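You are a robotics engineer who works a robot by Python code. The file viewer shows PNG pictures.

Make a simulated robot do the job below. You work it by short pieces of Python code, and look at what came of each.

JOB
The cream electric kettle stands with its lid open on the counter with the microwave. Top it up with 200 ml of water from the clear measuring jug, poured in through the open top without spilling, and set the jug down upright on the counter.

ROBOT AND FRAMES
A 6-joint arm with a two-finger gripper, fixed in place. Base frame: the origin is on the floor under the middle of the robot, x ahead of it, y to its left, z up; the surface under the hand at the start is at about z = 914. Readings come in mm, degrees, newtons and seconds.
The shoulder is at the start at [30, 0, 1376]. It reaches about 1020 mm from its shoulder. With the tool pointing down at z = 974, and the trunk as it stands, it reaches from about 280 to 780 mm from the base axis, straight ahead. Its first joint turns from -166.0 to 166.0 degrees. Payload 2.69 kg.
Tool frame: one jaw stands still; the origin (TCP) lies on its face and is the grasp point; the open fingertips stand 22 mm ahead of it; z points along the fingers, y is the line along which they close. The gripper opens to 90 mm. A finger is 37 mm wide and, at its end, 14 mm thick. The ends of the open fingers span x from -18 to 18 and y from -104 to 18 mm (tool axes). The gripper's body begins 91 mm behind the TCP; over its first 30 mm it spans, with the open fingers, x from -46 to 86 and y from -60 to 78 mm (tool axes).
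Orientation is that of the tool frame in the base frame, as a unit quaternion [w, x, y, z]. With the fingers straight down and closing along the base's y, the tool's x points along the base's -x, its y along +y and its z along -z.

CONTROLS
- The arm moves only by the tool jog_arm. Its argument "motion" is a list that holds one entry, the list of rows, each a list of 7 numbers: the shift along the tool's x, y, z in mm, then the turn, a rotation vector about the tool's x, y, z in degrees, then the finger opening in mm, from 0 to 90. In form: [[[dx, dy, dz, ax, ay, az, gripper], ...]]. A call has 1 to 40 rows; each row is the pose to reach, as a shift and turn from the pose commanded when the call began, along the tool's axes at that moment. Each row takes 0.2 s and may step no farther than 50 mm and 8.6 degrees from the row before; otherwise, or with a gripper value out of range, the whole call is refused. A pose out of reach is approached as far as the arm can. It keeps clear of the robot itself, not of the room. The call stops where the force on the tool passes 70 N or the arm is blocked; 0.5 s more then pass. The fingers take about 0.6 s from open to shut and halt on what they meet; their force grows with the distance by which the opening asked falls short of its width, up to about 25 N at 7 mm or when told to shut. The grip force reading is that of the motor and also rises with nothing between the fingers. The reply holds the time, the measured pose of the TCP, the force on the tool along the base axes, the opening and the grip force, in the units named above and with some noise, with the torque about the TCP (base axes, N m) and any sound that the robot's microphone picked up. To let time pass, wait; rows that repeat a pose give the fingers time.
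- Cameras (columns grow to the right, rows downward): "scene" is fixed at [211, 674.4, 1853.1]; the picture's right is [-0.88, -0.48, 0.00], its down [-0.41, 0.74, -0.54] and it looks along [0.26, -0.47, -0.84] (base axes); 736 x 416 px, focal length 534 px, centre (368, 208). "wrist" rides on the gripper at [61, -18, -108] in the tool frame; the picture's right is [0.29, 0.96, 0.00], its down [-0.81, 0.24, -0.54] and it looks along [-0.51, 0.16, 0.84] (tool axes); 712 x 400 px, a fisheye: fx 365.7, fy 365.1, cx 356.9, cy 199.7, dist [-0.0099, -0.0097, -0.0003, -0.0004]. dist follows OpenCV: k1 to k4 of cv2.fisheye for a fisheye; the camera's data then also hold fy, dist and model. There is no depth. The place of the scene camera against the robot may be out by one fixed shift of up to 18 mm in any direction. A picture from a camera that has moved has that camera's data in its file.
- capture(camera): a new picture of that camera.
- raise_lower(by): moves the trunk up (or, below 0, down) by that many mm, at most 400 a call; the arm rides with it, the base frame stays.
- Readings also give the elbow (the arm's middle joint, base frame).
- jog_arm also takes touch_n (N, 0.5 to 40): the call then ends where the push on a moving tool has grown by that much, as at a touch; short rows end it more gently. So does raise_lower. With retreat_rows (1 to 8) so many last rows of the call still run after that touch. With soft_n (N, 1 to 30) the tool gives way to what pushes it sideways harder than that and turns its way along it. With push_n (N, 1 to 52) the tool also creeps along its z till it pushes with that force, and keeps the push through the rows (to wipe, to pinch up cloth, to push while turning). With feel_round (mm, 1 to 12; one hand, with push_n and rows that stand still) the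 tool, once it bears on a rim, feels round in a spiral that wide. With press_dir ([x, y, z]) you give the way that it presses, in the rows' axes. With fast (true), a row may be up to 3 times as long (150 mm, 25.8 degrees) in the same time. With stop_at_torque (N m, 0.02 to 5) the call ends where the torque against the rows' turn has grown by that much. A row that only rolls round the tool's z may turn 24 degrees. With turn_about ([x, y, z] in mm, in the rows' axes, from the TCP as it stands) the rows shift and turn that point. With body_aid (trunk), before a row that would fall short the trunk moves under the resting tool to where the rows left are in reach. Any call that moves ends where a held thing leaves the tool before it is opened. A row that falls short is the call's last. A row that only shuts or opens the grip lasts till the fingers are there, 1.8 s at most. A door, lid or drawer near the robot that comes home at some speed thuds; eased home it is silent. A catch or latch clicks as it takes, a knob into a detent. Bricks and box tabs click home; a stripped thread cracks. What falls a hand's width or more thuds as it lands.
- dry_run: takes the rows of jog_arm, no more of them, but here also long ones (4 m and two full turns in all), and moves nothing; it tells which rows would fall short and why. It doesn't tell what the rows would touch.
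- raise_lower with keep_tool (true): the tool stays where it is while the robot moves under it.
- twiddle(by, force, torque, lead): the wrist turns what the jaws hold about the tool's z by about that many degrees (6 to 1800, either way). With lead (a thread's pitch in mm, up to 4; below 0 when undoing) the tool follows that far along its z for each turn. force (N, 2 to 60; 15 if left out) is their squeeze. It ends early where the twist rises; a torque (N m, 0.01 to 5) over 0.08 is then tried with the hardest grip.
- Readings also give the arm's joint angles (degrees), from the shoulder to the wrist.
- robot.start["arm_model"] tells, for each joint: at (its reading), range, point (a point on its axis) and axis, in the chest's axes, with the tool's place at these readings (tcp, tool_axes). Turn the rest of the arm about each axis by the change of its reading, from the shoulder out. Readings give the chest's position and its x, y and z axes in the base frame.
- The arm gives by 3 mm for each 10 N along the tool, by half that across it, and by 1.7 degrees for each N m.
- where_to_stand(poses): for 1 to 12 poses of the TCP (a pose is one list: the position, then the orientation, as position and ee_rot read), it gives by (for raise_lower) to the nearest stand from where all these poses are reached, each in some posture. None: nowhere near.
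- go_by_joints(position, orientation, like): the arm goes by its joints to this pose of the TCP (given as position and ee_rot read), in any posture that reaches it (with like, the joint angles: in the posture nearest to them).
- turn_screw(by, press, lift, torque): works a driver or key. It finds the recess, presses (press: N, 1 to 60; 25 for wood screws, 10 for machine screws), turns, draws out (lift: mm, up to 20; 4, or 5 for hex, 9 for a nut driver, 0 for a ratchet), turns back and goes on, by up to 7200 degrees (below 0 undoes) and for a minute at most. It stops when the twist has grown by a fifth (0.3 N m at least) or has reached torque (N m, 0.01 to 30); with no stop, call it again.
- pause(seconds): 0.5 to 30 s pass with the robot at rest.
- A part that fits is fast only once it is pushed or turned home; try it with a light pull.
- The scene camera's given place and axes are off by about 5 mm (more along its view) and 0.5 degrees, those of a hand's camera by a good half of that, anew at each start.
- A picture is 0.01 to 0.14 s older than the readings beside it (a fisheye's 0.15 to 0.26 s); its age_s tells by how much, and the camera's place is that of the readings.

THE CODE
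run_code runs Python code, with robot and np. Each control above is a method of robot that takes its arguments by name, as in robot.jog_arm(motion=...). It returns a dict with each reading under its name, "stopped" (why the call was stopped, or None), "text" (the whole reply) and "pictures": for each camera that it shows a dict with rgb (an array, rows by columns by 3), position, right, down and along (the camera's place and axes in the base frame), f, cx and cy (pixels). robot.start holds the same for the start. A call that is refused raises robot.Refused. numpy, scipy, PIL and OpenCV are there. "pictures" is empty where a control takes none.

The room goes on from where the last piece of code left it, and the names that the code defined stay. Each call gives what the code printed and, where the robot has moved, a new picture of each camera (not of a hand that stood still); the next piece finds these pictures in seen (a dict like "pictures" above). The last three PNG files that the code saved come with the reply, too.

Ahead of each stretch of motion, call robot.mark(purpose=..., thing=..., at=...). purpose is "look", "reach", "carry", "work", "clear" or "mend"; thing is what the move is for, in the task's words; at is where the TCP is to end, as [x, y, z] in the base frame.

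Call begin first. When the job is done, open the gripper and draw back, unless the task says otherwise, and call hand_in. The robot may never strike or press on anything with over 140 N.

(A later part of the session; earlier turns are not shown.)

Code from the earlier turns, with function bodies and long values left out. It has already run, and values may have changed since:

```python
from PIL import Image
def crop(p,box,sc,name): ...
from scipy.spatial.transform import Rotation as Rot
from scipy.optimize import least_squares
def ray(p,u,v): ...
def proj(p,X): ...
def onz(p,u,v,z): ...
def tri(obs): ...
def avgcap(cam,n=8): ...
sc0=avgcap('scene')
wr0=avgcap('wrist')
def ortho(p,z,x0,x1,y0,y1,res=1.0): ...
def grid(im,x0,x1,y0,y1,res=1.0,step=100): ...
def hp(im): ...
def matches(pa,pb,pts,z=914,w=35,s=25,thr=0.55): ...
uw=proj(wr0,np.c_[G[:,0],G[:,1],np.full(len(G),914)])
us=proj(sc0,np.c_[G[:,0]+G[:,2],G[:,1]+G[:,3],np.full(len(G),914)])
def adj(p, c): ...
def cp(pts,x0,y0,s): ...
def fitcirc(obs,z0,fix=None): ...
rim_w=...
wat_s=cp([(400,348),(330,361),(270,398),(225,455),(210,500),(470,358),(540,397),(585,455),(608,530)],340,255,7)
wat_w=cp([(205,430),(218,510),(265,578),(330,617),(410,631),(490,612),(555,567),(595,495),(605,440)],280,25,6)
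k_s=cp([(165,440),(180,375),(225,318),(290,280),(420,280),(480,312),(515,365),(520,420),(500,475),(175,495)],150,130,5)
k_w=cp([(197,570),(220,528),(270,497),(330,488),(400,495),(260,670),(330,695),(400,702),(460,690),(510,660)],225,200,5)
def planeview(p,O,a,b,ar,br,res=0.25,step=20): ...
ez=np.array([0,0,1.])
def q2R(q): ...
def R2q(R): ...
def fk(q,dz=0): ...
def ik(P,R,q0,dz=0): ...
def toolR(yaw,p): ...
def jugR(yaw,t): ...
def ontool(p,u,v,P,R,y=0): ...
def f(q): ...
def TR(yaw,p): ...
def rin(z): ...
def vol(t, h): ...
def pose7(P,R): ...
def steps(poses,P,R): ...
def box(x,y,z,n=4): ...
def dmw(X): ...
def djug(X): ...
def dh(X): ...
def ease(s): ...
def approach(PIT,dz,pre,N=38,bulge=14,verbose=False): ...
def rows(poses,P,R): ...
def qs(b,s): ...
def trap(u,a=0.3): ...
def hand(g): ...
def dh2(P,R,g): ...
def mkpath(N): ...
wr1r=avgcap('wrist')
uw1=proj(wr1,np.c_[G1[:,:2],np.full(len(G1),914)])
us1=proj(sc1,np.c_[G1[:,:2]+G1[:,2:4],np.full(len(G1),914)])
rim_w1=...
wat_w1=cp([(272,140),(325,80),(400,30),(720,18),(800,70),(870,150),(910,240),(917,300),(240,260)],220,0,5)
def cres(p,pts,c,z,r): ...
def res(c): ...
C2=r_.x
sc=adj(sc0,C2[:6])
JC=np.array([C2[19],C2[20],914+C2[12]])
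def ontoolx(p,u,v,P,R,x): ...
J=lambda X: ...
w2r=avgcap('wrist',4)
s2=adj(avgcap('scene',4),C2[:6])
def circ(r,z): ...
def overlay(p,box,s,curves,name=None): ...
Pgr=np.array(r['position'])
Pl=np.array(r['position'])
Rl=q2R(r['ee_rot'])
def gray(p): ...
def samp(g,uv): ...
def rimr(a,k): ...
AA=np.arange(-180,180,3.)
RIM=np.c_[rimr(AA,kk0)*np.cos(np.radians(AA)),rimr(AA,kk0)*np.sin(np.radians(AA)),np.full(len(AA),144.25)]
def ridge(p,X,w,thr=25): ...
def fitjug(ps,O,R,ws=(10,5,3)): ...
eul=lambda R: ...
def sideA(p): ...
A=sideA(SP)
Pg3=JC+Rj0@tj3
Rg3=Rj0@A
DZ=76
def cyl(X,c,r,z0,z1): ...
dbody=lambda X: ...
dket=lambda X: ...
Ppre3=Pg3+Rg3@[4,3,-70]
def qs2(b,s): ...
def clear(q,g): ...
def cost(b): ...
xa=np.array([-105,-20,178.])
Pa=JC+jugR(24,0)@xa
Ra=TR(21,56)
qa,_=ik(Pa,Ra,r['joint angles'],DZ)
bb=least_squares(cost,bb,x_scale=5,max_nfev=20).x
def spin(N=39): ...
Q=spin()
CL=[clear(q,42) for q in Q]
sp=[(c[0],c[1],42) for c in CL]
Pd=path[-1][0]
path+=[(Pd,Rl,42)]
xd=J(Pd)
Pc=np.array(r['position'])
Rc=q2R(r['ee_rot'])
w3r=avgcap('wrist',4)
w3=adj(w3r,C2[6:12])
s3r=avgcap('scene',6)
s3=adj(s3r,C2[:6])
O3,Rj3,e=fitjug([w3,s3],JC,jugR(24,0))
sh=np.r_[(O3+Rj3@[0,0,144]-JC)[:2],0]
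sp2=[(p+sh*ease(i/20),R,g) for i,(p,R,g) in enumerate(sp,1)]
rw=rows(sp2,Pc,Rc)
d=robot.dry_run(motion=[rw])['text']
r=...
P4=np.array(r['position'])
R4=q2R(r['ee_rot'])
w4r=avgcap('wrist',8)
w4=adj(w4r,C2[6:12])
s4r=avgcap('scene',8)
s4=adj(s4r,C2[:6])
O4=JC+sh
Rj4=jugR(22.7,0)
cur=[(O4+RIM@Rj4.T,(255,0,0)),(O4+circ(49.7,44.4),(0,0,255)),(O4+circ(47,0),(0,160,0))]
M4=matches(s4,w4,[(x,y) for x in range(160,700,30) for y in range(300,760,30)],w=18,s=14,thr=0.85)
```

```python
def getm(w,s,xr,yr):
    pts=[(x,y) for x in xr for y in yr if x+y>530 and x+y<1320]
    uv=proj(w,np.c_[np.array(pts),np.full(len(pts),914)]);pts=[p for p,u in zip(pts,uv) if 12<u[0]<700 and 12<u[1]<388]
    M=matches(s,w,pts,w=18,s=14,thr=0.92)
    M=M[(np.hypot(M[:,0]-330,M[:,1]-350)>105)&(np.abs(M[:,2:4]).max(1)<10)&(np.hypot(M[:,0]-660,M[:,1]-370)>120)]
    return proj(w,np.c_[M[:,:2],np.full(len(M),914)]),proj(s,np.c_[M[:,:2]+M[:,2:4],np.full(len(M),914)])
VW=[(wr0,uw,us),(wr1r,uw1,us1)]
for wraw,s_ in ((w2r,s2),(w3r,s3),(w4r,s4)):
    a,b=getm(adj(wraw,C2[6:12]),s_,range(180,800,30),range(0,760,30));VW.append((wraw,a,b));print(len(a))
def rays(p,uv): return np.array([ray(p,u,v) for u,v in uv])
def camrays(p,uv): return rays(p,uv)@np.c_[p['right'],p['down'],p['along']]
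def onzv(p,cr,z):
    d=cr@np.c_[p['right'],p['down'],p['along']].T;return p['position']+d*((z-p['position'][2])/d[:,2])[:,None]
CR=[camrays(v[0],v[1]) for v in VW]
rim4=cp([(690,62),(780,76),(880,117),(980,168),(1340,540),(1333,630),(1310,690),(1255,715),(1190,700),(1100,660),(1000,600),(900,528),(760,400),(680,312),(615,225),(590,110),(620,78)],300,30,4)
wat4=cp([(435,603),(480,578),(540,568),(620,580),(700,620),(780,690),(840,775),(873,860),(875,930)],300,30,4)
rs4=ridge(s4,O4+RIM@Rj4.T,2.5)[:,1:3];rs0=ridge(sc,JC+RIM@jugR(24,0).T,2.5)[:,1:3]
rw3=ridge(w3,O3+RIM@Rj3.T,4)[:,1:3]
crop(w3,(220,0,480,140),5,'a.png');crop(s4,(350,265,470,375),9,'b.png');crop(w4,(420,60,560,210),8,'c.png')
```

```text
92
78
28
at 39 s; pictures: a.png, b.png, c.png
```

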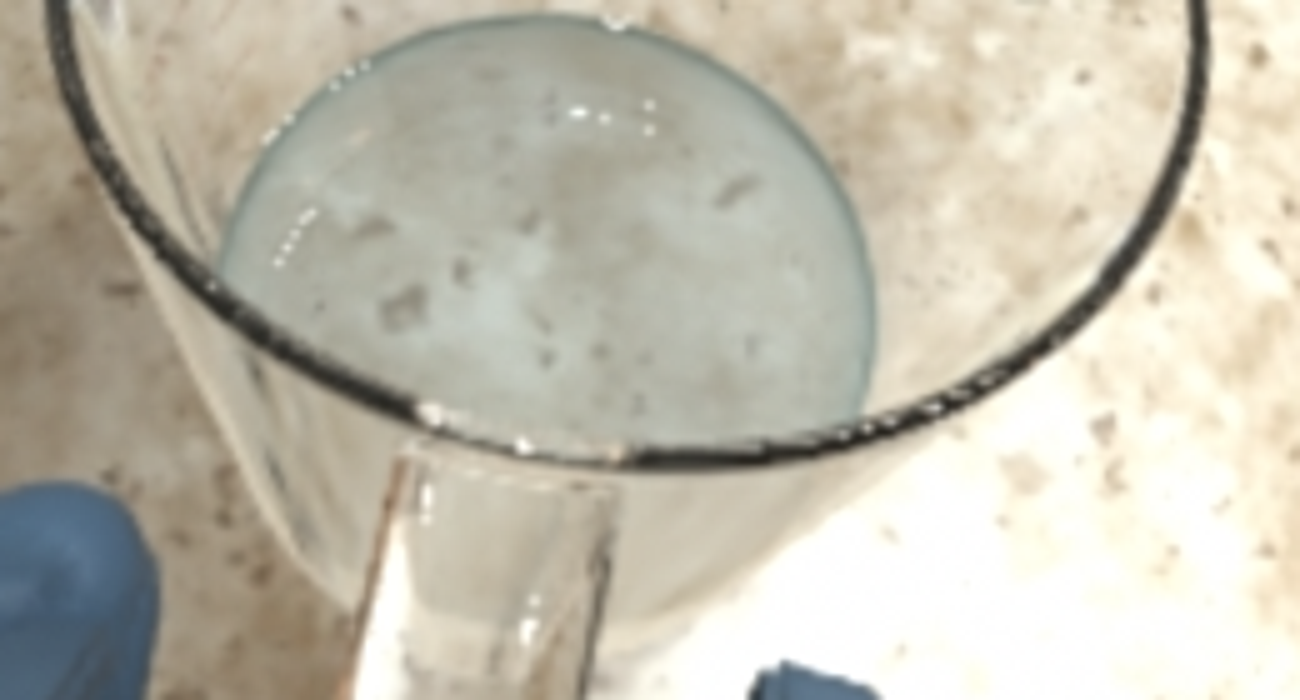

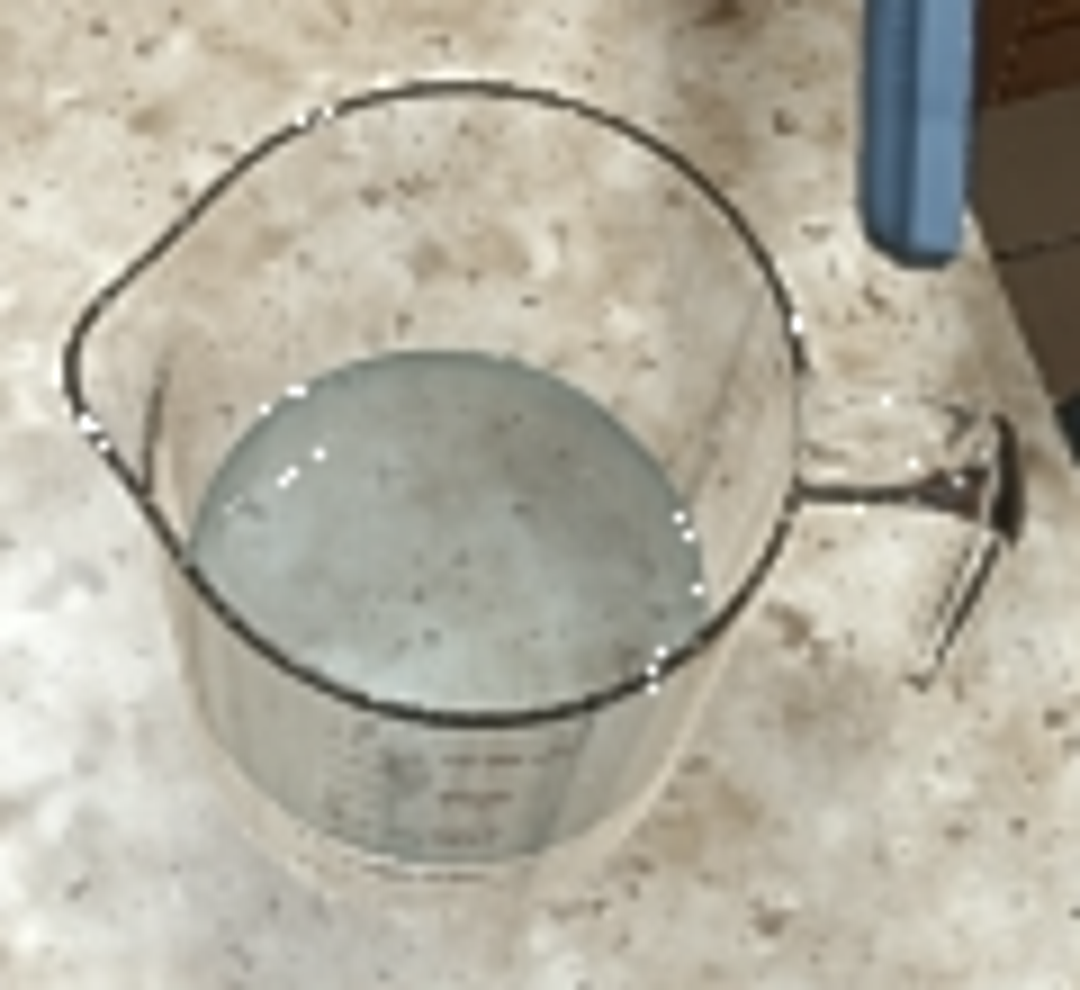

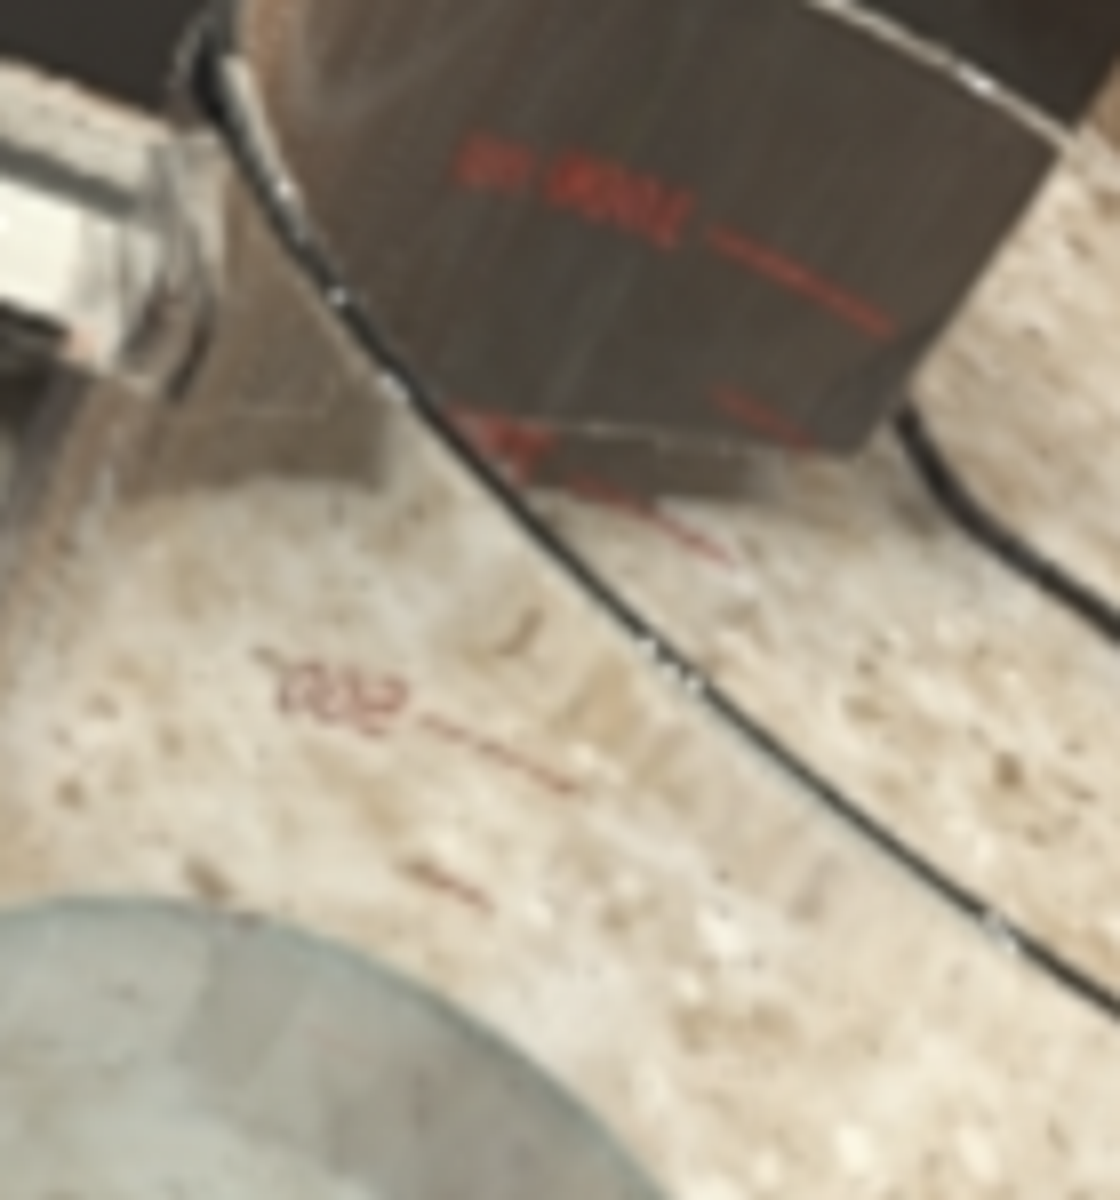

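```python
wat3=cp([(222,260),(245,185),(310,100),(400,42),(480,20),(550,15),(680,47),(760,100),(830,185),(868,270),(875,330),(862,410)],220,0,5)
wats4=cp([(190,550),(205,485),(240,430),(340,367),(430,349),(520,362),(600,405),(660,470),(703,570),(707,610)],350,265,9)
def rimres(p,cr,c,z,yaw,k):
    X=onzv(p,cr,z);d=X[:,:2]-c;a=(np.degrees(np.arctan2(d[:,1],d[:,0]))-yaw+180)%360-180
    def pt(a): return proj(p,np.c_[c[0]+rimr(a,k)*np.cos(np.radians(a+yaw)),c[1]+rimr(a,k)*np.sin(np.radians(a+yaw)),np.full(len(a),z)])
    t=pt(a+.5)-pt(a-.5);n=np.c_[-t[:,1],t[:,0]];n/=np.linalg.norm(n,axis=1)[:,None]
    return ((proj(p,X)-pt(a))*n).sum(1)
OB=[(-1,rs0,0,0),(0,rim_w,0,0),(1,rim_w1,0,0),(-1,wat_s,0,1),(0,wat_w,0,1),(1,wat_w1,0,1),(-1,rs4,1,0),(3,rw3,1,0),(4,rim4,1,0),(-1,wats4,1,1),(3,wat3,1,1),(4,wat4,1,1)]
OBc=[camrays(sc0 if o[0]<0 else wr0,o[1]) for o in OB]
def cams(c): return [adj(v[0],c[6:12]+c[13+6*i:19+6*i]) for i,v in enumerate(VW)]+[adj(sc0,c[:6])]
def res(c,full=False):
    cs=cams(c);z=914+c[12];j=c[43:];out=[]
    for i,v in enumerate(VW): out.append((proj(cs[-1],onzv(cs[i],CR[i],z))-v[2]).ravel()/0.25)
    for o,cr in zip(OB,OBc):
        cc=j[3*o[2]:3*o[2]+3]
        out.append(rimres(cs[o[0]],cr,cc[:2],z+(j[8] if o[3] else j[6]),cc[2],[j[9],0,17,0,2] if o[3] else [j[7],j[10],j[11],0,1.9])/(0.3 if o[0]<0 else 0.5))
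    if full: return [np.sqrt(np.median(o**2)).round(2) for o in out]
    return np.r_[np.concatenate(out),c[:3]/10,c[3:6]/0.4,c[6:9]/2.5,c[9:12]/0.3,c[12]/1,c[13:43]/np.tile([.6,.6,.6,.1,.1,.1],5)]
x0=np.r_[C2[:13],np.zeros(30),JC[:2],24,O4[:2],22.7,144.3,58.7,44,49.7,12,17]
C3=least_squares(res,x0,loss='soft_l1').x;print(C3[:13]);print(C3[13:43].reshape(5,6));print(C3[43:]);print(res(C3,True))
cs=cams(C3);w4=cs[4];sc=cs[-1];s4=adj(s4r,C3[:6]);ZC=914+C3[12];O4=np.r_[C3[46:48],ZC];Y4=C3[48];HJ,RR,HW,RW=C3[49:53]
print('kettle rim',fitcirc([(sc,k_s),(cs[0],k_w)],1105))
def rin(z): return RW+(z-HW)*(RR-1.1-RW)/(HJ-HW)
def oncone(p,uv,O,R,off=0,far=True):
    d=R.T@ray(p,*uv);o=R.T@(p['position']-O);k=rin(1)-rin(0);r0=rin(o[2])+off
    t=np.roots([d[0]**2+d[1]**2-(k*d[2])**2,2*(o[0]*d[0]+o[1]*d[1]-r0*k*d[2]),o[0]**2+o[1]**2-r0**2]);t=t.real
    return o+d*(t.max() if far else t.min())
Vz=lambda a,b:np.pi*(b-a)*(rin(a)**2+rin(a)*rin(b)+rin(b)**2)/3000
for ml,uv in [(1000,(800,280)),(875,(762,420)),(750,(690,538)),(500,(500,752)),(375,(460,892))]:
    X=oncone(w4,cp([uv],420,60,8)[0],O4,jugR(Y4,0),2.2);print(ml,X,'water =',round(ml-Vz(HW,X[2]),1))
print([oncone(w4,uv,O4,jugR(Y4,0))[2].round(1) for uv in wat4],Vz(3,HW),Vz(4,HW),rin(3))
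Image.fromarray(planeview(w4,O4,jugR(Y4,0)[:,0],ez,(-120,-40),(20,150),0.125,10)).save('c.png')
```

```text
[ 3.79  0.87  0.25  0.32 -0.08  0.31 -0.99 -2.77  1.94 -0.14  0.    0.04  0.16]
[[-0.11  0.   -0.1  -0.06  0.12  0.02]
 [ 0.19 -1.29 -0.04  0.06 -0.15 -0.01]
 [ 0.52  1.1   0.19 -0.07 -0.   -0.02]
 [-0.36 -0.1  -0.57 -0.04 -0.11  0.03]
 [-0.22  0.01  0.75  0.14  0.14 -0.01]]
[319.61 369.39  24.29 318.51 366.5   23.67 144.09  58.75  40.85  50.69  11.57  16.51]
[np.float64(0.15), np.float64(0.11), np.float64(0.11), np.float64(0.11), np.float64(0.29), np.float64(0.28), np.float64(0.48), np.float64(0.47), np.float64(0.86), np.float64(0.71), np.float64(0.86), np.float64(0.29), np.float64(0.49), np.float64(0.77), np.float64(0.82), np.float64(1.15), np.float64(0.88)]
kettle rim (array([ 653.45,  381.02, 1108.38,   58.12]), np.float64(1.0658781825263626))
1000 [ 12.56  56.92 120.9 ] water = 282.6
875 [ 16.04  55.13 107.95] water = 283.6
750 [16.19 54.16 94.77] water = 282.8
500 [12.14 53.25 66.48] water = 286.0
375 [16.22 51.05 50.89] water = 292.9
[np.float64(35.9), np.float64(39.0), np.float64(40.4), np.float64(41.2), np.float64(40.6), np.float64(39.8), np.float64(39.6), np.float64(40.4), np.float64(40.6)] 290.40082456567393 283.1115987033611 48.135061979856744
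at 39 s; pictures: c.png
```

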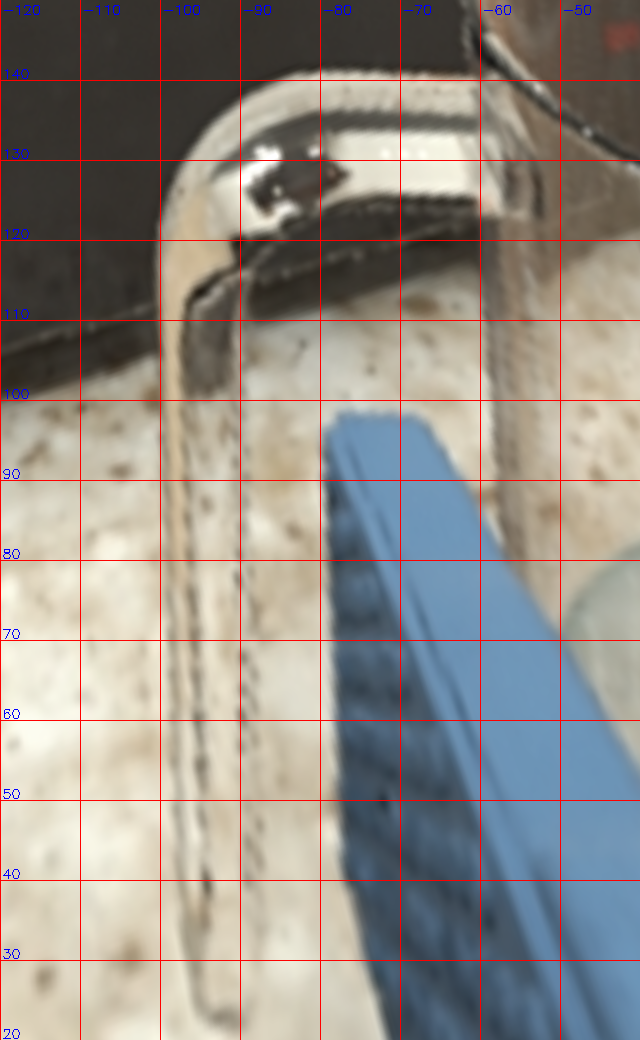

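```python
Rj4=jugR(Y4,0);J=lambda X:Rj4.T@(X-O4)
tj3=np.array([-89.0,-1.0,88.]);Rg3=jugR(Y4,-1.4)@A;Pg3=O4+Rj4@tj3
a=J(P4);print(a)
def slerp(R1,R2,s): return R1@Rot.from_rotvec(s*Rot.from_matrix(R1.T@R2).as_rotvec()).as_matrix()
N=9;path=[]
for i in range(1,N+1):
    u=i/N;s=ease(u/0.95);x=a+(tj3-a)*[ease((u-0.6)/0.4),s,ease(u/0.8)];x[0]+=1.5*np.sin(np.pi*u)
    path.append((O4+Rj4@x,slerp(R4,Rg3,s),42-20*ease(u)))
robot.mark(purpose="reach",thing="clear measuring jug",at=[float(x) for x in Pg3])
r=robot.jog_arm(motion=[rows(path,P4,R4)]);print(r['text'])
P5=np.array(r['position']);R5=q2R(r['ee_rot']);print(J(P5),eul(R5@A.T))
def look(n=3): return adj(avgcap('wrist',n),C3[6:12]),adj(avgcap('scene',n),C3[:6])
w5,s5=look()
crop(w5,(250,0,480,280),4,'a.png');crop(s5,(350,240,510,375),7,'b.png')
```

```text
[-88.37 -65.33 120.84]
time_s: 41.4
position: [236.5, 329.0, 1002.6]
ee_rot: [-0.486, 0.438, 0.681, 0.329]
wrist_force: [0.0, -0.2, -0.2]
wrist_torque: [0.04, 0.0, 0.0]
opening: 22.7
grip_force: 0.0
joint angles: [-22.3, 86.1, 0.0, 113.9, 95.6, 72.8, -22.4]
elbow: [405.8, 155.2, 1439.9]
joints allow a turn about the tool's z of: [190.0, -150.0]
trunk travel left (down, up): [-525.0, 15.0]
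chest position: [4.1, 2.1, 1452.6]
chest axes: [[1.0, 0.0, -0.0029], [0.0, 1.0, -0.0012], [0.0029, 0.0012, 1.0]]
[-90.17  -1.43  88.44] [23.58 -1.28 -0.13]
at 41 s; pictures: scene, wrist, a.png, b.png
```

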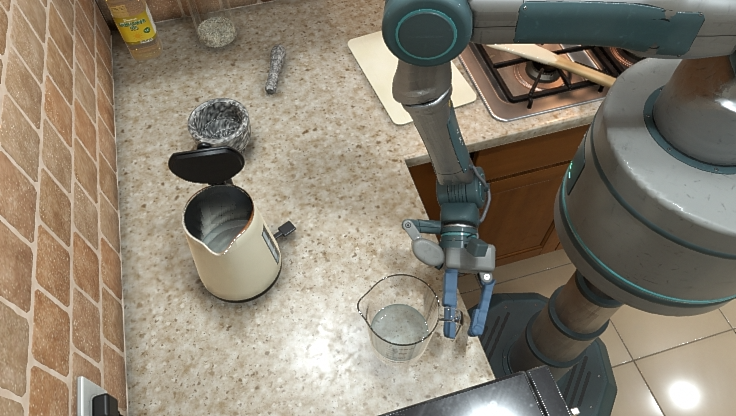

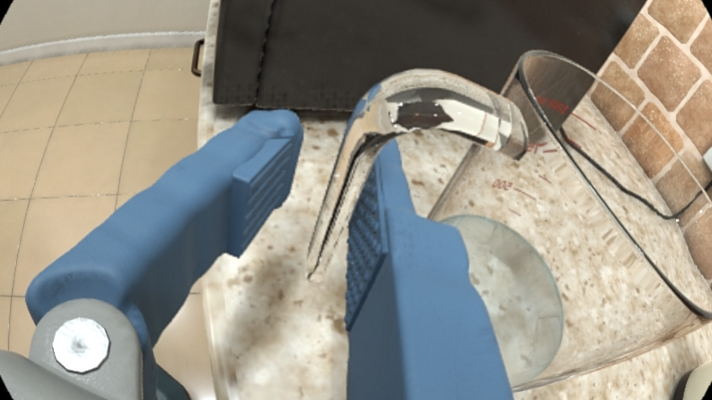

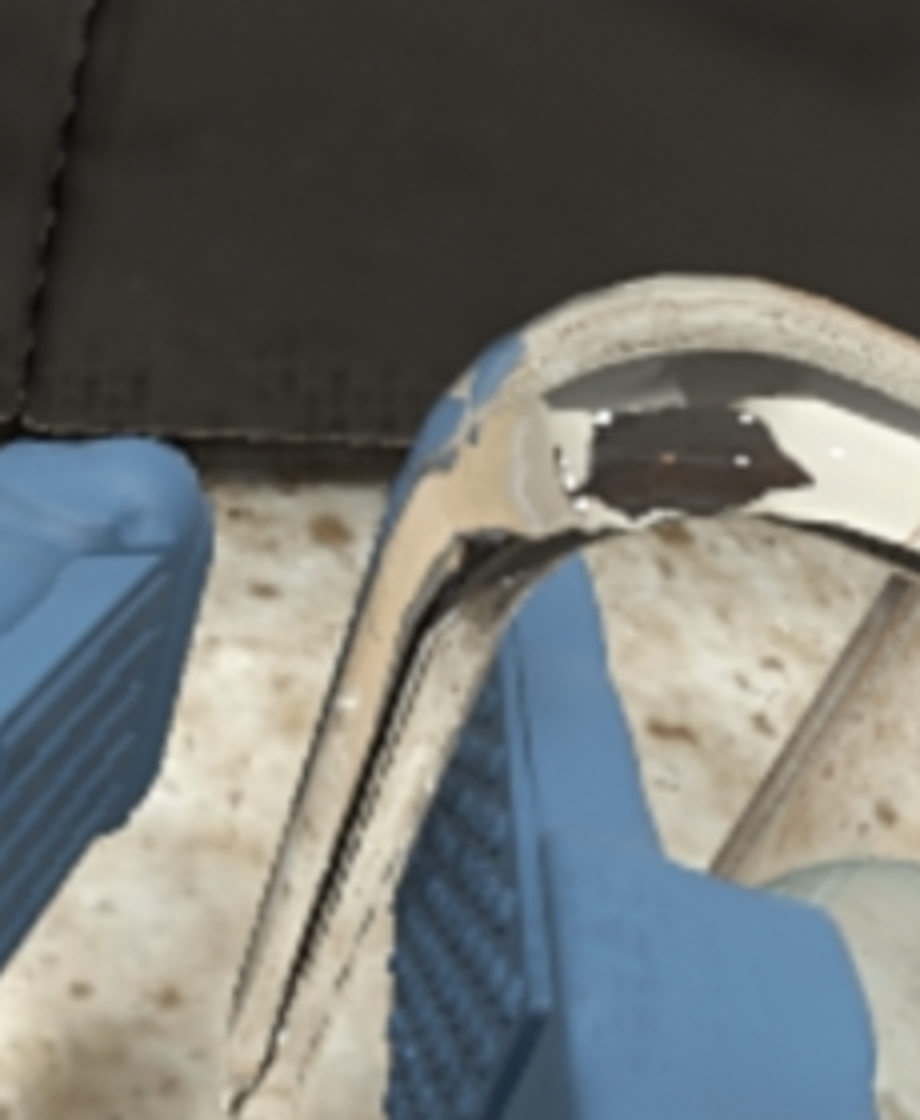

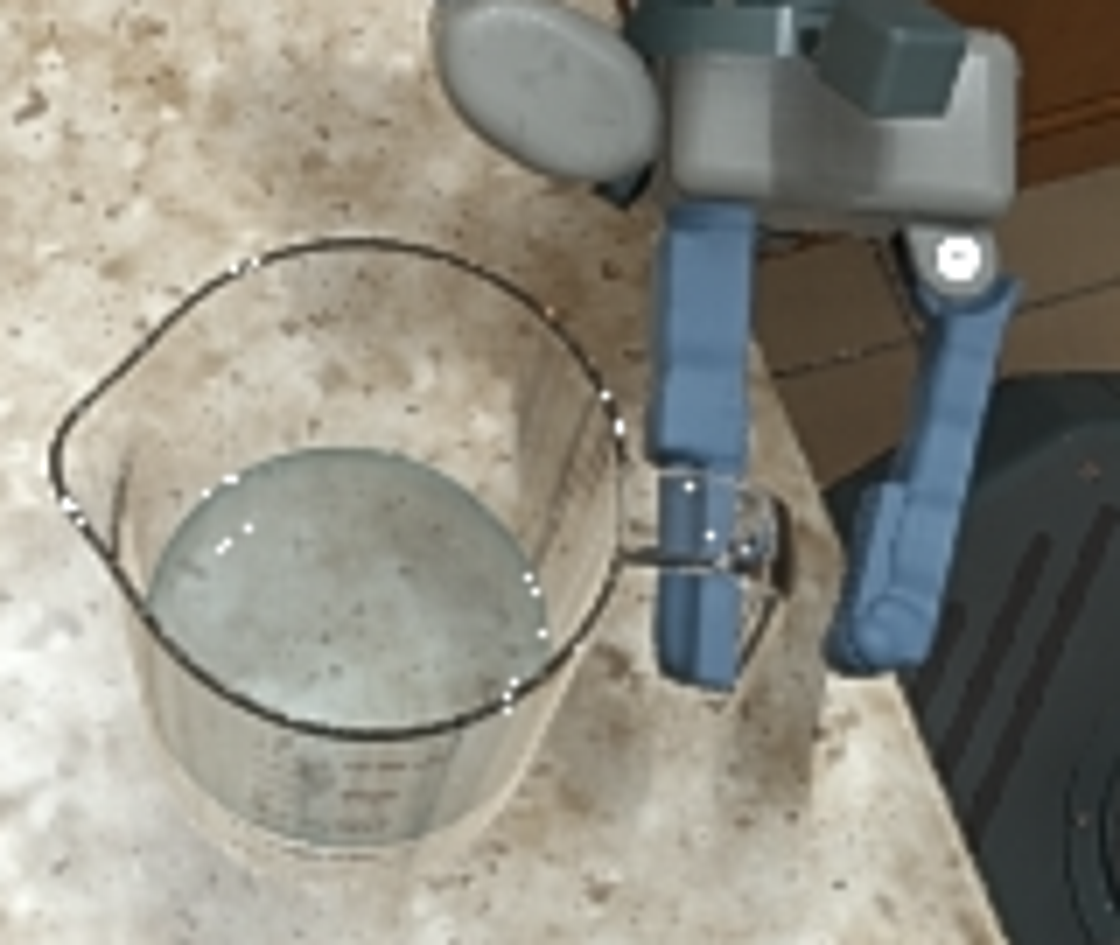

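```python
T5=lambda X:R5.T@(X-P5)
tip,e=tri([(s5,*cp([(868,638)],350,240,7)[0]),(w5,*cp([(160,485)],250,0,4)[0])]);hin,e2_=tri([(s5,*cp([(958,258)],350,240,7)[0]),(w5,81,344)])
tip=T5(tip);hin=T5(hin);print(tip,e,hin,e2_)
Ln=np.hypot(*(tip-hin)[1:]);print('tip z closed',hin[2]+np.sqrt(Ln**2-(tip[1]+13-hin[1])**2))
Image.fromarray(np.vstack([planeview(p,O4+ez*133,Rj4[:,0],Rj4[:,1],(-130,-30),(-25,25),0.125,10) for p in (s4,s5)])).save('a.png')
print(T5(O4+Rj4@[-99.7,0,88]))
```

```text
[ 16.94 -28.54   7.64] [array([-0.1, -0. ]), array([-0.7, -0.3])] [ 12.53 -47.1  -82.9 ] [array([-0.1,  0. ]), array([-0.8, -0. ])]
tip z closed 3.9684672123348577
[ 0.22 -9.54  1.42]
at 41 s; pictures: a.png
```

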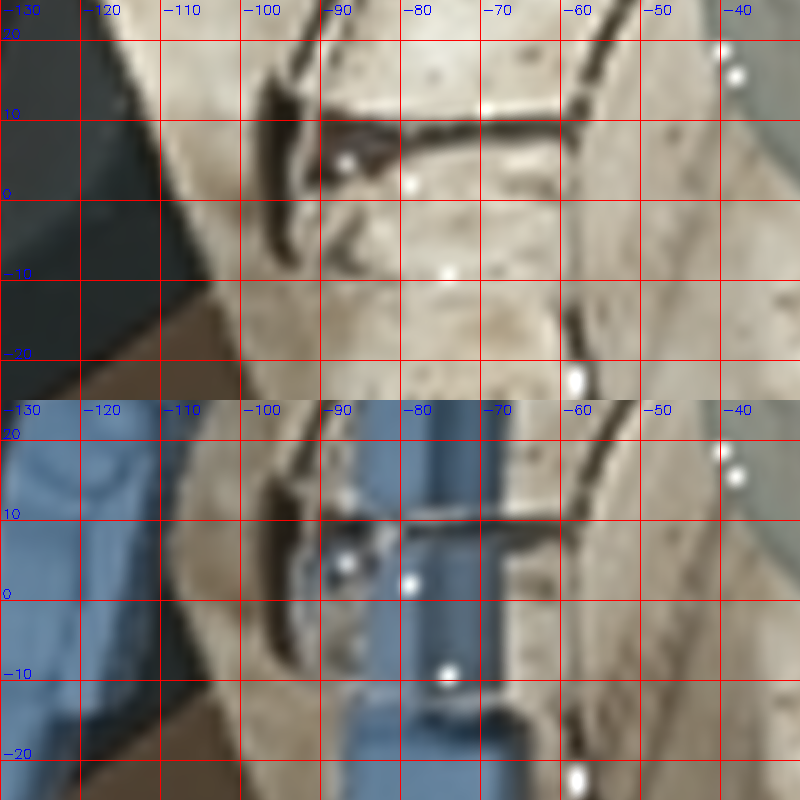

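```python
r=robot.jog_arm(motion=[[[0,0,0,0,0,0,15],[0,0,0,0,0,0,0]]]);print(r['text'])
Pgr=np.array(r['position']);Rgr=q2R(r['ee_rot']);print(J(Pgr))
w_g,s_g=look()
if 5<r['opening']<14:
    robot.mark(purpose="carry",thing="clear measuring jug",at=[float(x) for x in Pgr+[0,0,30]])
    path=[(Pgr+[0,0,30*ease(i/7)],Rgr,0) for i in range(1,8)]
    r=robot.jog_arm(motion=[rows(path,Pgr,Rgr)]);print(r['text'])
    Pl=np.array(r['position']);Rl=q2R(r['ee_rot'])
    w_l,s_l=look()
    Image.fromarray(np.hstack([overlay(p,(250,0,712,400),2,[]) for p in (w_g,w_l)])).save('a.png')
    Image.fromarray(np.hstack([overlay(p,(340,250,500,380),5,[]) for p in (s_g,s_l)])).save('c.png')
```

```text
time_s: 42.4
position: [236.5, 329.1, 1002.2]
ee_rot: [-0.487, 0.437, 0.681, 0.329]
wrist_force: [-1.0, 1.1, 1.2]
mean force: [-0.13, 0.42, 0.39]
wrist_torque: [0.04, -0.09, -0.02]
opening: 9.0
grip_force: 24.8
joint angles: [-22.3, 86.1, 0.0, 113.8, 95.6, 72.8, -22.5]
elbow: [405.4, 154.7, 1442.9]
joints allow a turn about the tool's z of: [190.0, -150.0]
trunk travel left (down, up): [-525.0, 15.0]
chest position: [4.0, 2.3, 1452.6]
chest axes: [[1.0, 0.0, -0.0028], [0.0, 1.0, -0.0013], [0.0028, 0.0013, 1.0]]
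[-90.13  -1.34  88.04]
time_s: 44.3
position: [237.6, 328.4, 1032.8]
ee_rot: [-0.486, 0.438, 0.68, 0.329]
wrist_force: [-0.1, -0.9, -5.2]
wrist_torque: [-0.13, 0.35, 0.02]
opening: 9.0
grip_force: 25.0
joint angles: [-22.2, 81.7, 0.0, 118.2, 95.5, 72.7, -22.4]
elbow: [407.4, 155.0, 1473.4]
joints allow a turn about the tool's z of: [190.0, -150.0]
trunk travel left (down, up): [-525.0, 15.0]
chest position: [4.3, 2.5, 1452.5]
chest axes: [[1.0, 0.0, -0.0031], [0.0, 1.0, -0.0015], [0.0031, 0.0015, 1.0]]
at 44 s; pictures: scene, wrist, a.png, c.png
```

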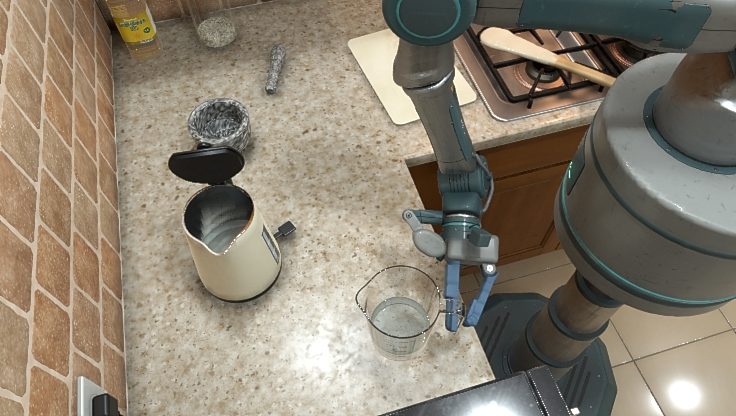

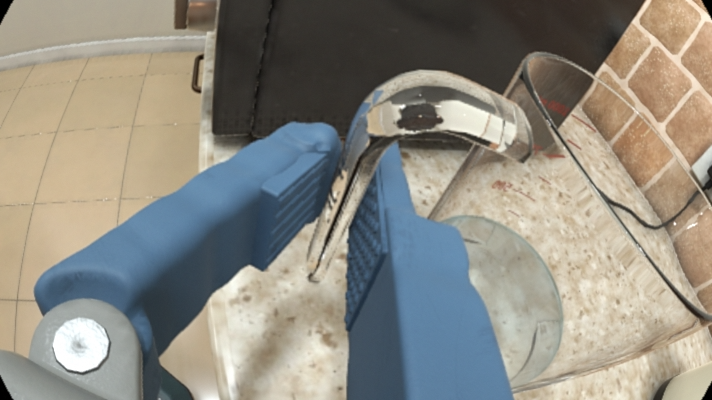

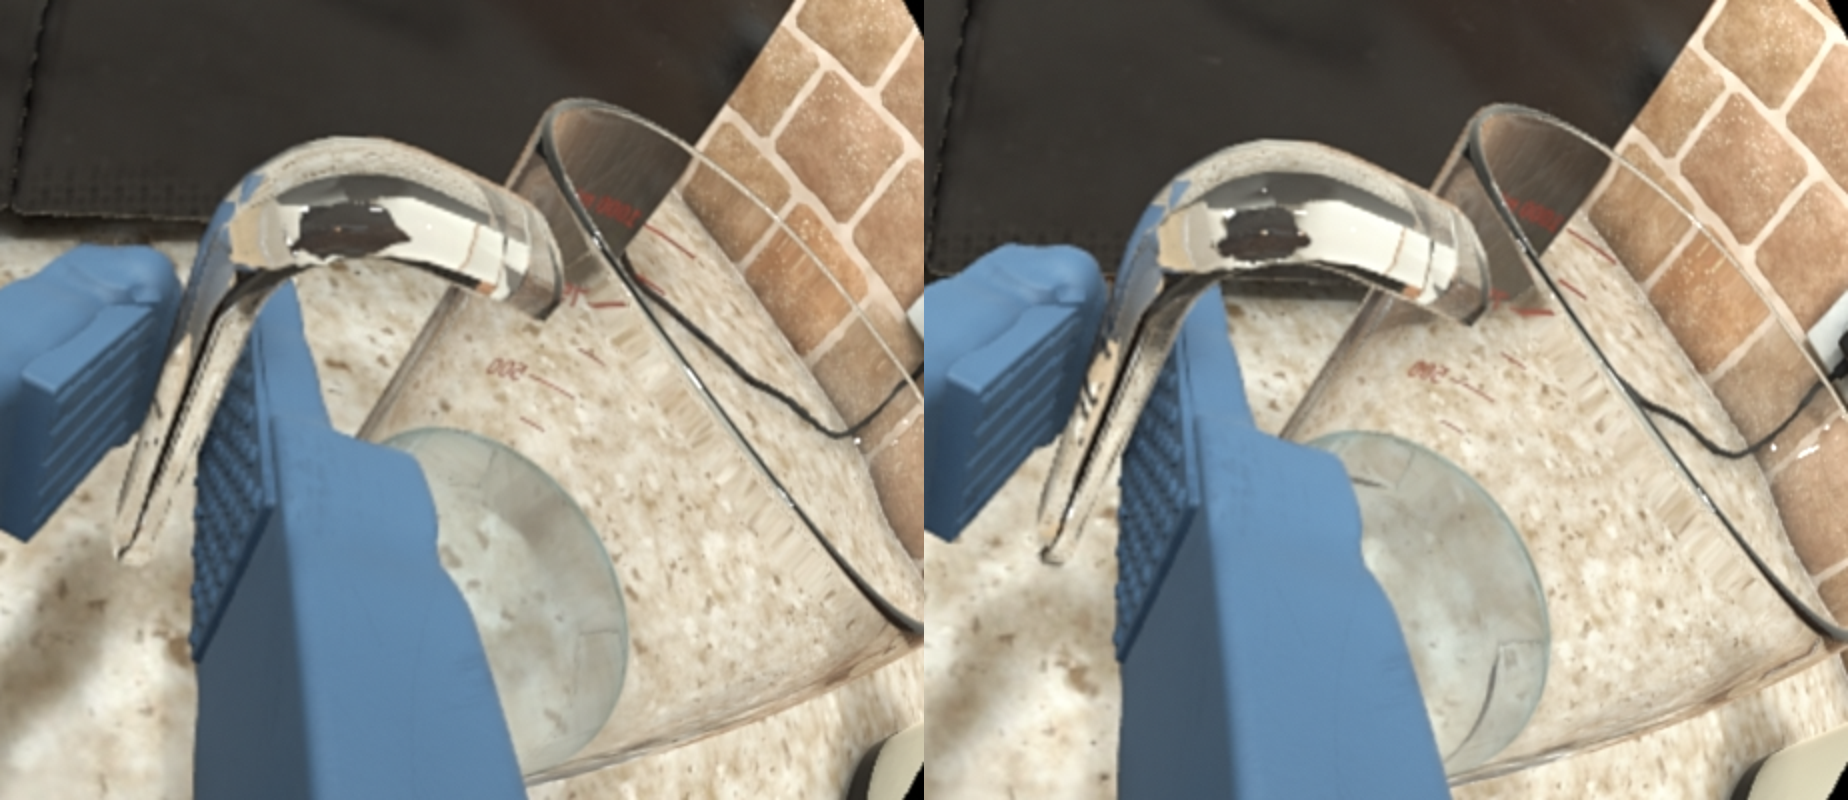

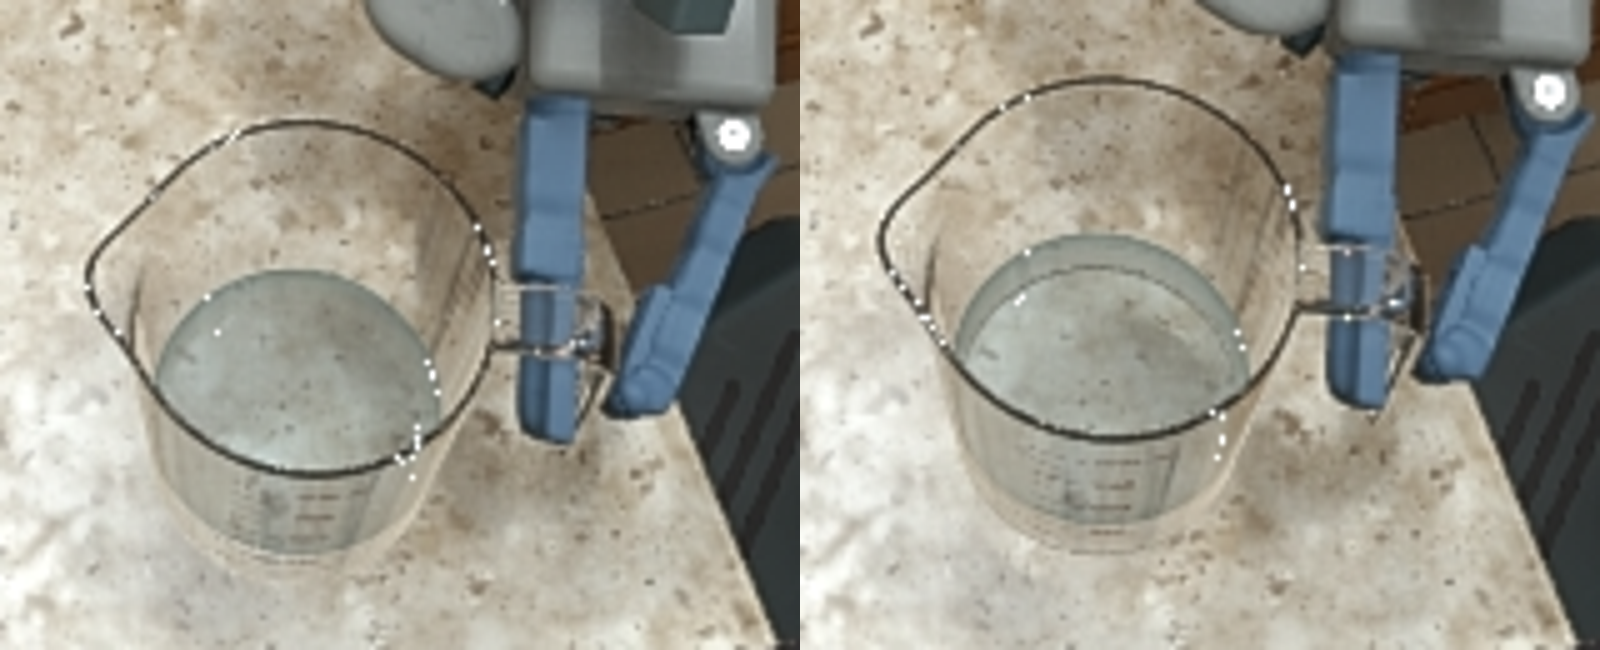

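```python
K=np.array([653.5,381,1108.5])
l1=tri([(sc,150+115/5-.5,130+118/5-.5),(cs[0],225+272/5-.5,200+945/5-.5)])[0];l2=tri([(sc,150+400/5-.5,130+85/5-.5),(cs[0],225+135/5-.5,200+820/5-.5)])[0]
ks=tri([(sc,150+340/5-.5,130+625/5-.5),(cs[0],225+577/5-.5,200+565/5-.5)])[0];print(l1,l2,ks)
nk=(K-ks)*[1,1,0];nk/=np.linalg.norm(nk);tk=np.cross(ez,nk);hg=K+58*nk;top=(l1+l2)/2
LID=np.array([hg+(top-hg)*a+tk*b*(1 if a<0.8 else 0.8)+nk*c for a in np.linspace(0,1,12) for b in np.linspace(-60,60,13) for c in (-3,12)])
ak=np.degrees(np.arctan2(-nk[1],-nk[0]));KR=K+np.c_[rimr(AA,[59,20,18,0,2])*np.cos(np.radians(AA+ak)),rimr(AA,[59,20,18,0,2])*np.sin(np.radians(AA+ak)),rimr(AA,[0,3,18,0,2])]
KET=np.vstack([KR]+[K+circ(rr,-z) for rr,z in ((66,15),(69,30),(70,50),(72,80),(74,110),(76,140),(78,170))])
Aj=Rgr.T@jugR(Y4,0.6);piv=np.array([-92,0,95.]);bj=Rgr.T@(O4+Rj4@piv-Pgr)-Aj@piv
lip=np.array([70.3,0,HJ])
JUG=np.vstack([RIM]+[circ(rin(z)+2.3,z)[::2] for z in np.linspace(0,138,20)]+[np.array([[rin(z)+2.3+12*((z-105)/39)**2,0,z] for z in np.linspace(105,144,10)])])
def tool_for(L,ph,t):
    Rj=jugR(ph,t);R=Rj@Aj.T;return L-Rj@lip-R@bj,R
def jug_of(P,R): return P+R@bj,R@Aj
from scipy.spatial import cKDTree
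TK=cKDTree(KET);TL=cKDTree(LID)
PH=-22
def lipat(t): return K-np.interp(t,[48,57,70],[22,16,14])*jugR(PH,0)[:,0]+ez*np.interp(t,[48,57,70],[36,28,20])
def check(P,R):
    O,Rj=jug_of(P,R);X=O+JUG@Rj.T;H=P+hand(9)@R.T
    return np.round([TK.query(X)[0].min(),TL.query(X)[0].min(),TK.query(H)[0].min(),TL.query(H)[0].min(),dmw(X),X[:,2].min()-914])
Ol,Rjl=jug_of(Pl,Rl);y0,t0_,_=eul(Rjl);cj=np.array([0,0,60.]);c0=Ol+Rjl@cj
T1=48;c1=lipat(T1)+jugR(PH,T1)@(cj-lip);print(c0,c1)
N=26;carry=[];qq=r['joint angles']
for i in range(1,N+1):
    u=i/N;s=u**3*(10-15*u+6*u*u)*0.5+0.5*ease(u)
    c=c0+(c1-c0)*[s,s,0]+ez*((c1-c0)[2]*ease(u/0.8));ph=y0+(PH-y0)*s;t=t0_+(T1-t0_)*ease((u-0.25)/0.75)
    P,R=tool_for(c+jugR(ph,t)@(lip-cj),ph,t);carry.append((P,R,0));qq,_=ik(P,R,qq,DZ)
    if i%2==0: print(i,P.round(),round(t),qq.round(),check(P,R))
pp=[(*tool_for(lipat(t),PH,t),0) for t in (53,57,63,70,77)]
for P,R,_ in pp: print(P.round(),check(P,R))
print(steps(carry,Pl,Rl),robot.dry_run(motion=[rows(carry+pp,Pl,Rl)])['text'])
O,Rj=jug_of(*pp[3][:2])
overlay(s_l,(130,100,400,340),4,[(LID,(255,0,0)),(KET,(0,200,0)),(O+JUG@Rj.T,(0,0,255))],'a.png');
```

```text
[ 715.46  371.25 1213.73] [ 644.    321.61 1217.9 ] [ 605.87  443.96 1110.82]
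[ 319.37  365.38 1003.73] [ 531.54  430.27 1140.47]
2 [ 240.  330. 1036.] 1 [-22.  81.   0. 118.  96.  73. -22.] [197. 264. 250. 289. 112.  33.]
4 [ 246.  334. 1046.] 1 [-23.  80.   0. 119.  97.  73. -21.] [189. 256. 246. 284. 115.  42.]
6 [ 258.  343. 1060.] 1 [-23.  78.   0. 121. 101.  75. -20.] [177. 241. 238. 274. 122.  57.]
8 [ 276.  355. 1079.] 1 [-24.  75.   0. 122. 105.  76. -18.] [159. 220. 225. 260. 132.  74.]
10 [ 299.  370. 1103.] 5 [-25.  71.   0. 123. 109.  76. -11.] [136. 193. 205. 238. 146.  90.]
12 [ 328.  387. 1131.] 10 [-27.  66.   0. 124. 113.  76.  -1.] [111. 163. 184. 211. 158. 106.]
14 [ 361.  404. 1158.] 16 [-28.  62.   0. 123. 116.  75.  10.] [ 86. 134. 162. 181. 167. 121.]
16 [ 395.  419. 1184.] 23 [-28.  59.   0. 121. 119.  73.  22.] [ 69. 108. 144. 149. 175. 133.]
18 [ 427.  430. 1204.] 31 [-28.  57.   0. 118. 121.  72.  34.] [ 50.  88. 127. 120. 182. 142.]
20 [ 456.  438. 1217.] 37 [-28.  57.   0. 115. 122.  71.  44.] [ 35.  74. 113.  95. 188. 148.]
22 [ 477.  442. 1222.] 43 [-27.  57.   0. 113. 123.  71.  51.] [ 22.  66. 101.  74. 193. 148.]
24 [ 490.  444. 1225.] 47 [-27.  58.   0. 111. 123.  71.  56.] [ 15.  62.  94.  61. 195. 149.]
26 [ 495.  444. 1226.] 48 [-27.  58.   0. 110. 123.  71.  58.] [ 13.  61.  92.  57. 196. 149.]
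[ 505.  440. 1234.] [ 12.  56.  91.  44. 199. 155.]
[ 514.  436. 1240.] [ 12.  53.  90.  35. 202. 161.]
[ 525.  431. 1250.] [ 14.  49.  91.  24. 205. 171.]
[ 540.  425. 1260.] [ 16.  44.  92.  13. 210. 184.]
[ 556.  419. 1272.] [ 22.  38.  96.  10. 216. 202.]
(np.float64(23.05266003159476), np.float64(4.564663535656798)) every row is in reach
at 44 s; pictures: scene, wrist, a.png
```

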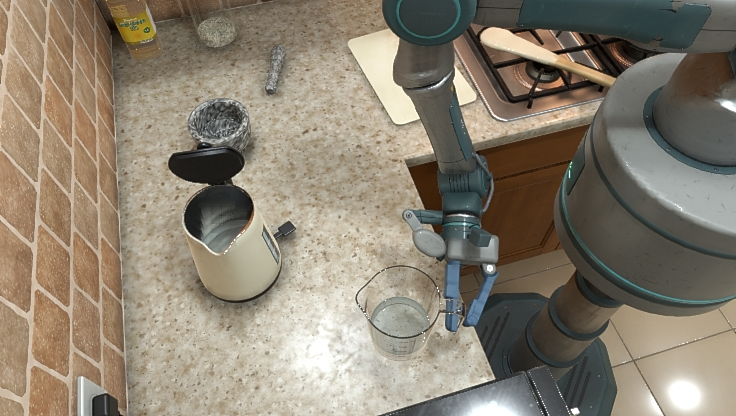

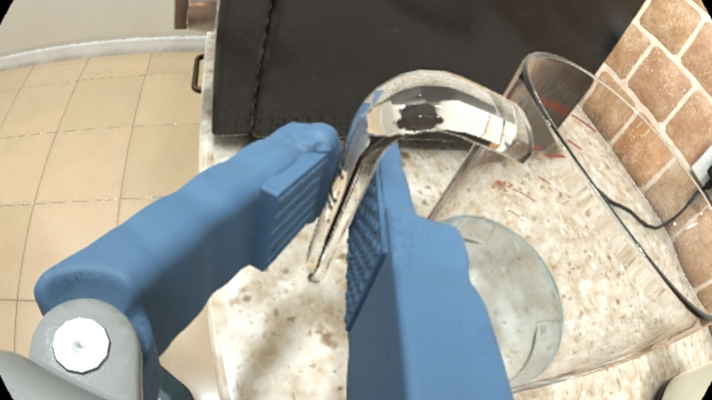

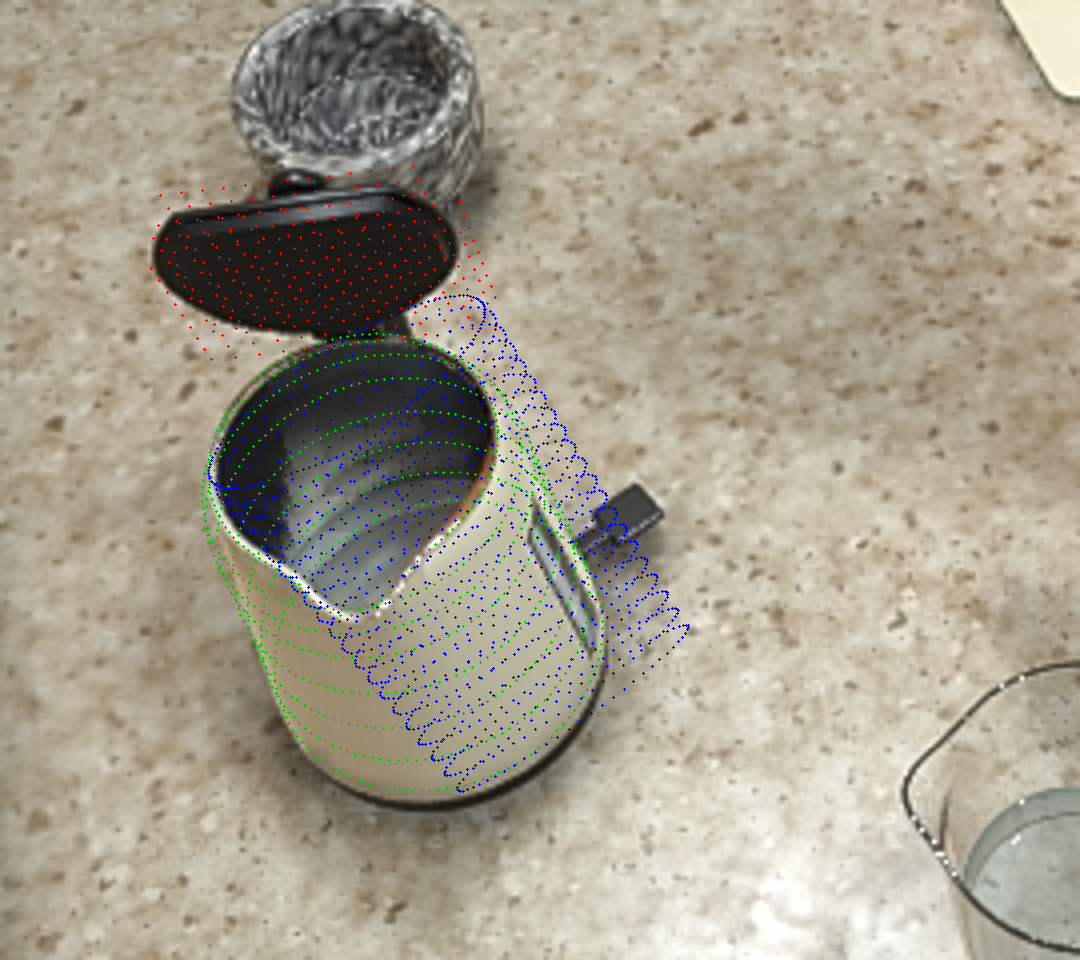

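```python
def hand(g): return np.vstack([box((-18,18),(0,25),(-90,22),6),box((-18,18),(-g-20,-g),(-90,22),6),box((-46,86),(-60,78),(-121,-91),8),box((-55,60),(-60,60),(-290,-121),6),box((-25,25),(0,110),(-170,-105),6)])
def lipat(t): return K-np.interp(t,[48,57,70],[24,19,17])*jugR(PH,0)[:,0]+ez*np.interp(t,[48,57,70],[40,32,22])
def mkcarry(N=26):
    c1=lipat(T1)+jugR(PH,T1)@(cj-lip);out=[]
    for i in range(1,N+1):
        u=i/N;s=u**3*(10-15*u+6*u*u)*0.5+0.5*ease(u)
        c=c0+(c1-c0)*[s,s,0]+ez*((c1-c0)[2]*ease(u/0.8));ph=y0+(PH-y0)*s;t=t0_+(T1-t0_)*ease((u-0.2)/0.8)
        out.append((*tool_for(c+jugR(ph,t)@(lip-cj),ph,t),0))
    return out
for PH in (-28,-34,-40):
    carry=mkcarry();pp=[(*tool_for(lipat(t),PH,t),0) for t in (53,57,63,70,77)];qq=r['joint angles'];j5=[]
    for P,R,_ in carry+pp: qq,_=ik(P,R,qq,DZ);j5.append(qq[4])
    print(PH,max(j5),np.min([check(P,R) for P,R,_ in carry],0),[check(P,R)[[0,3]] for P,R,_ in pp],robot.dry_run(motion=[rows(carry+pp,Pl,Rl)])['text'])
```

```text
-28 132.33426231945623 [ 14.  67.  93.  66. 111.  30.] [array([14., 54.]), array([14., 44.]), array([15., 32.]), array([17., 18.]), array([23., 11.])] every row is in reach
-34 141.90977897892924 [ 11.  70.  93.  71. 111.  30.] [array([11., 59.]), array([11., 50.]), array([13., 37.]), array([15., 22.]), array([22., 12.])] every row is in reach
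-40 151.4103496673703 [  8.  72.  93.  77. 111.  30.] [array([ 8., 65.]), array([ 9., 55.]), array([11., 42.]), array([13., 27.]), array([21., 16.])] every row is in reach
at 44 s; pictures: scene, wrist
```

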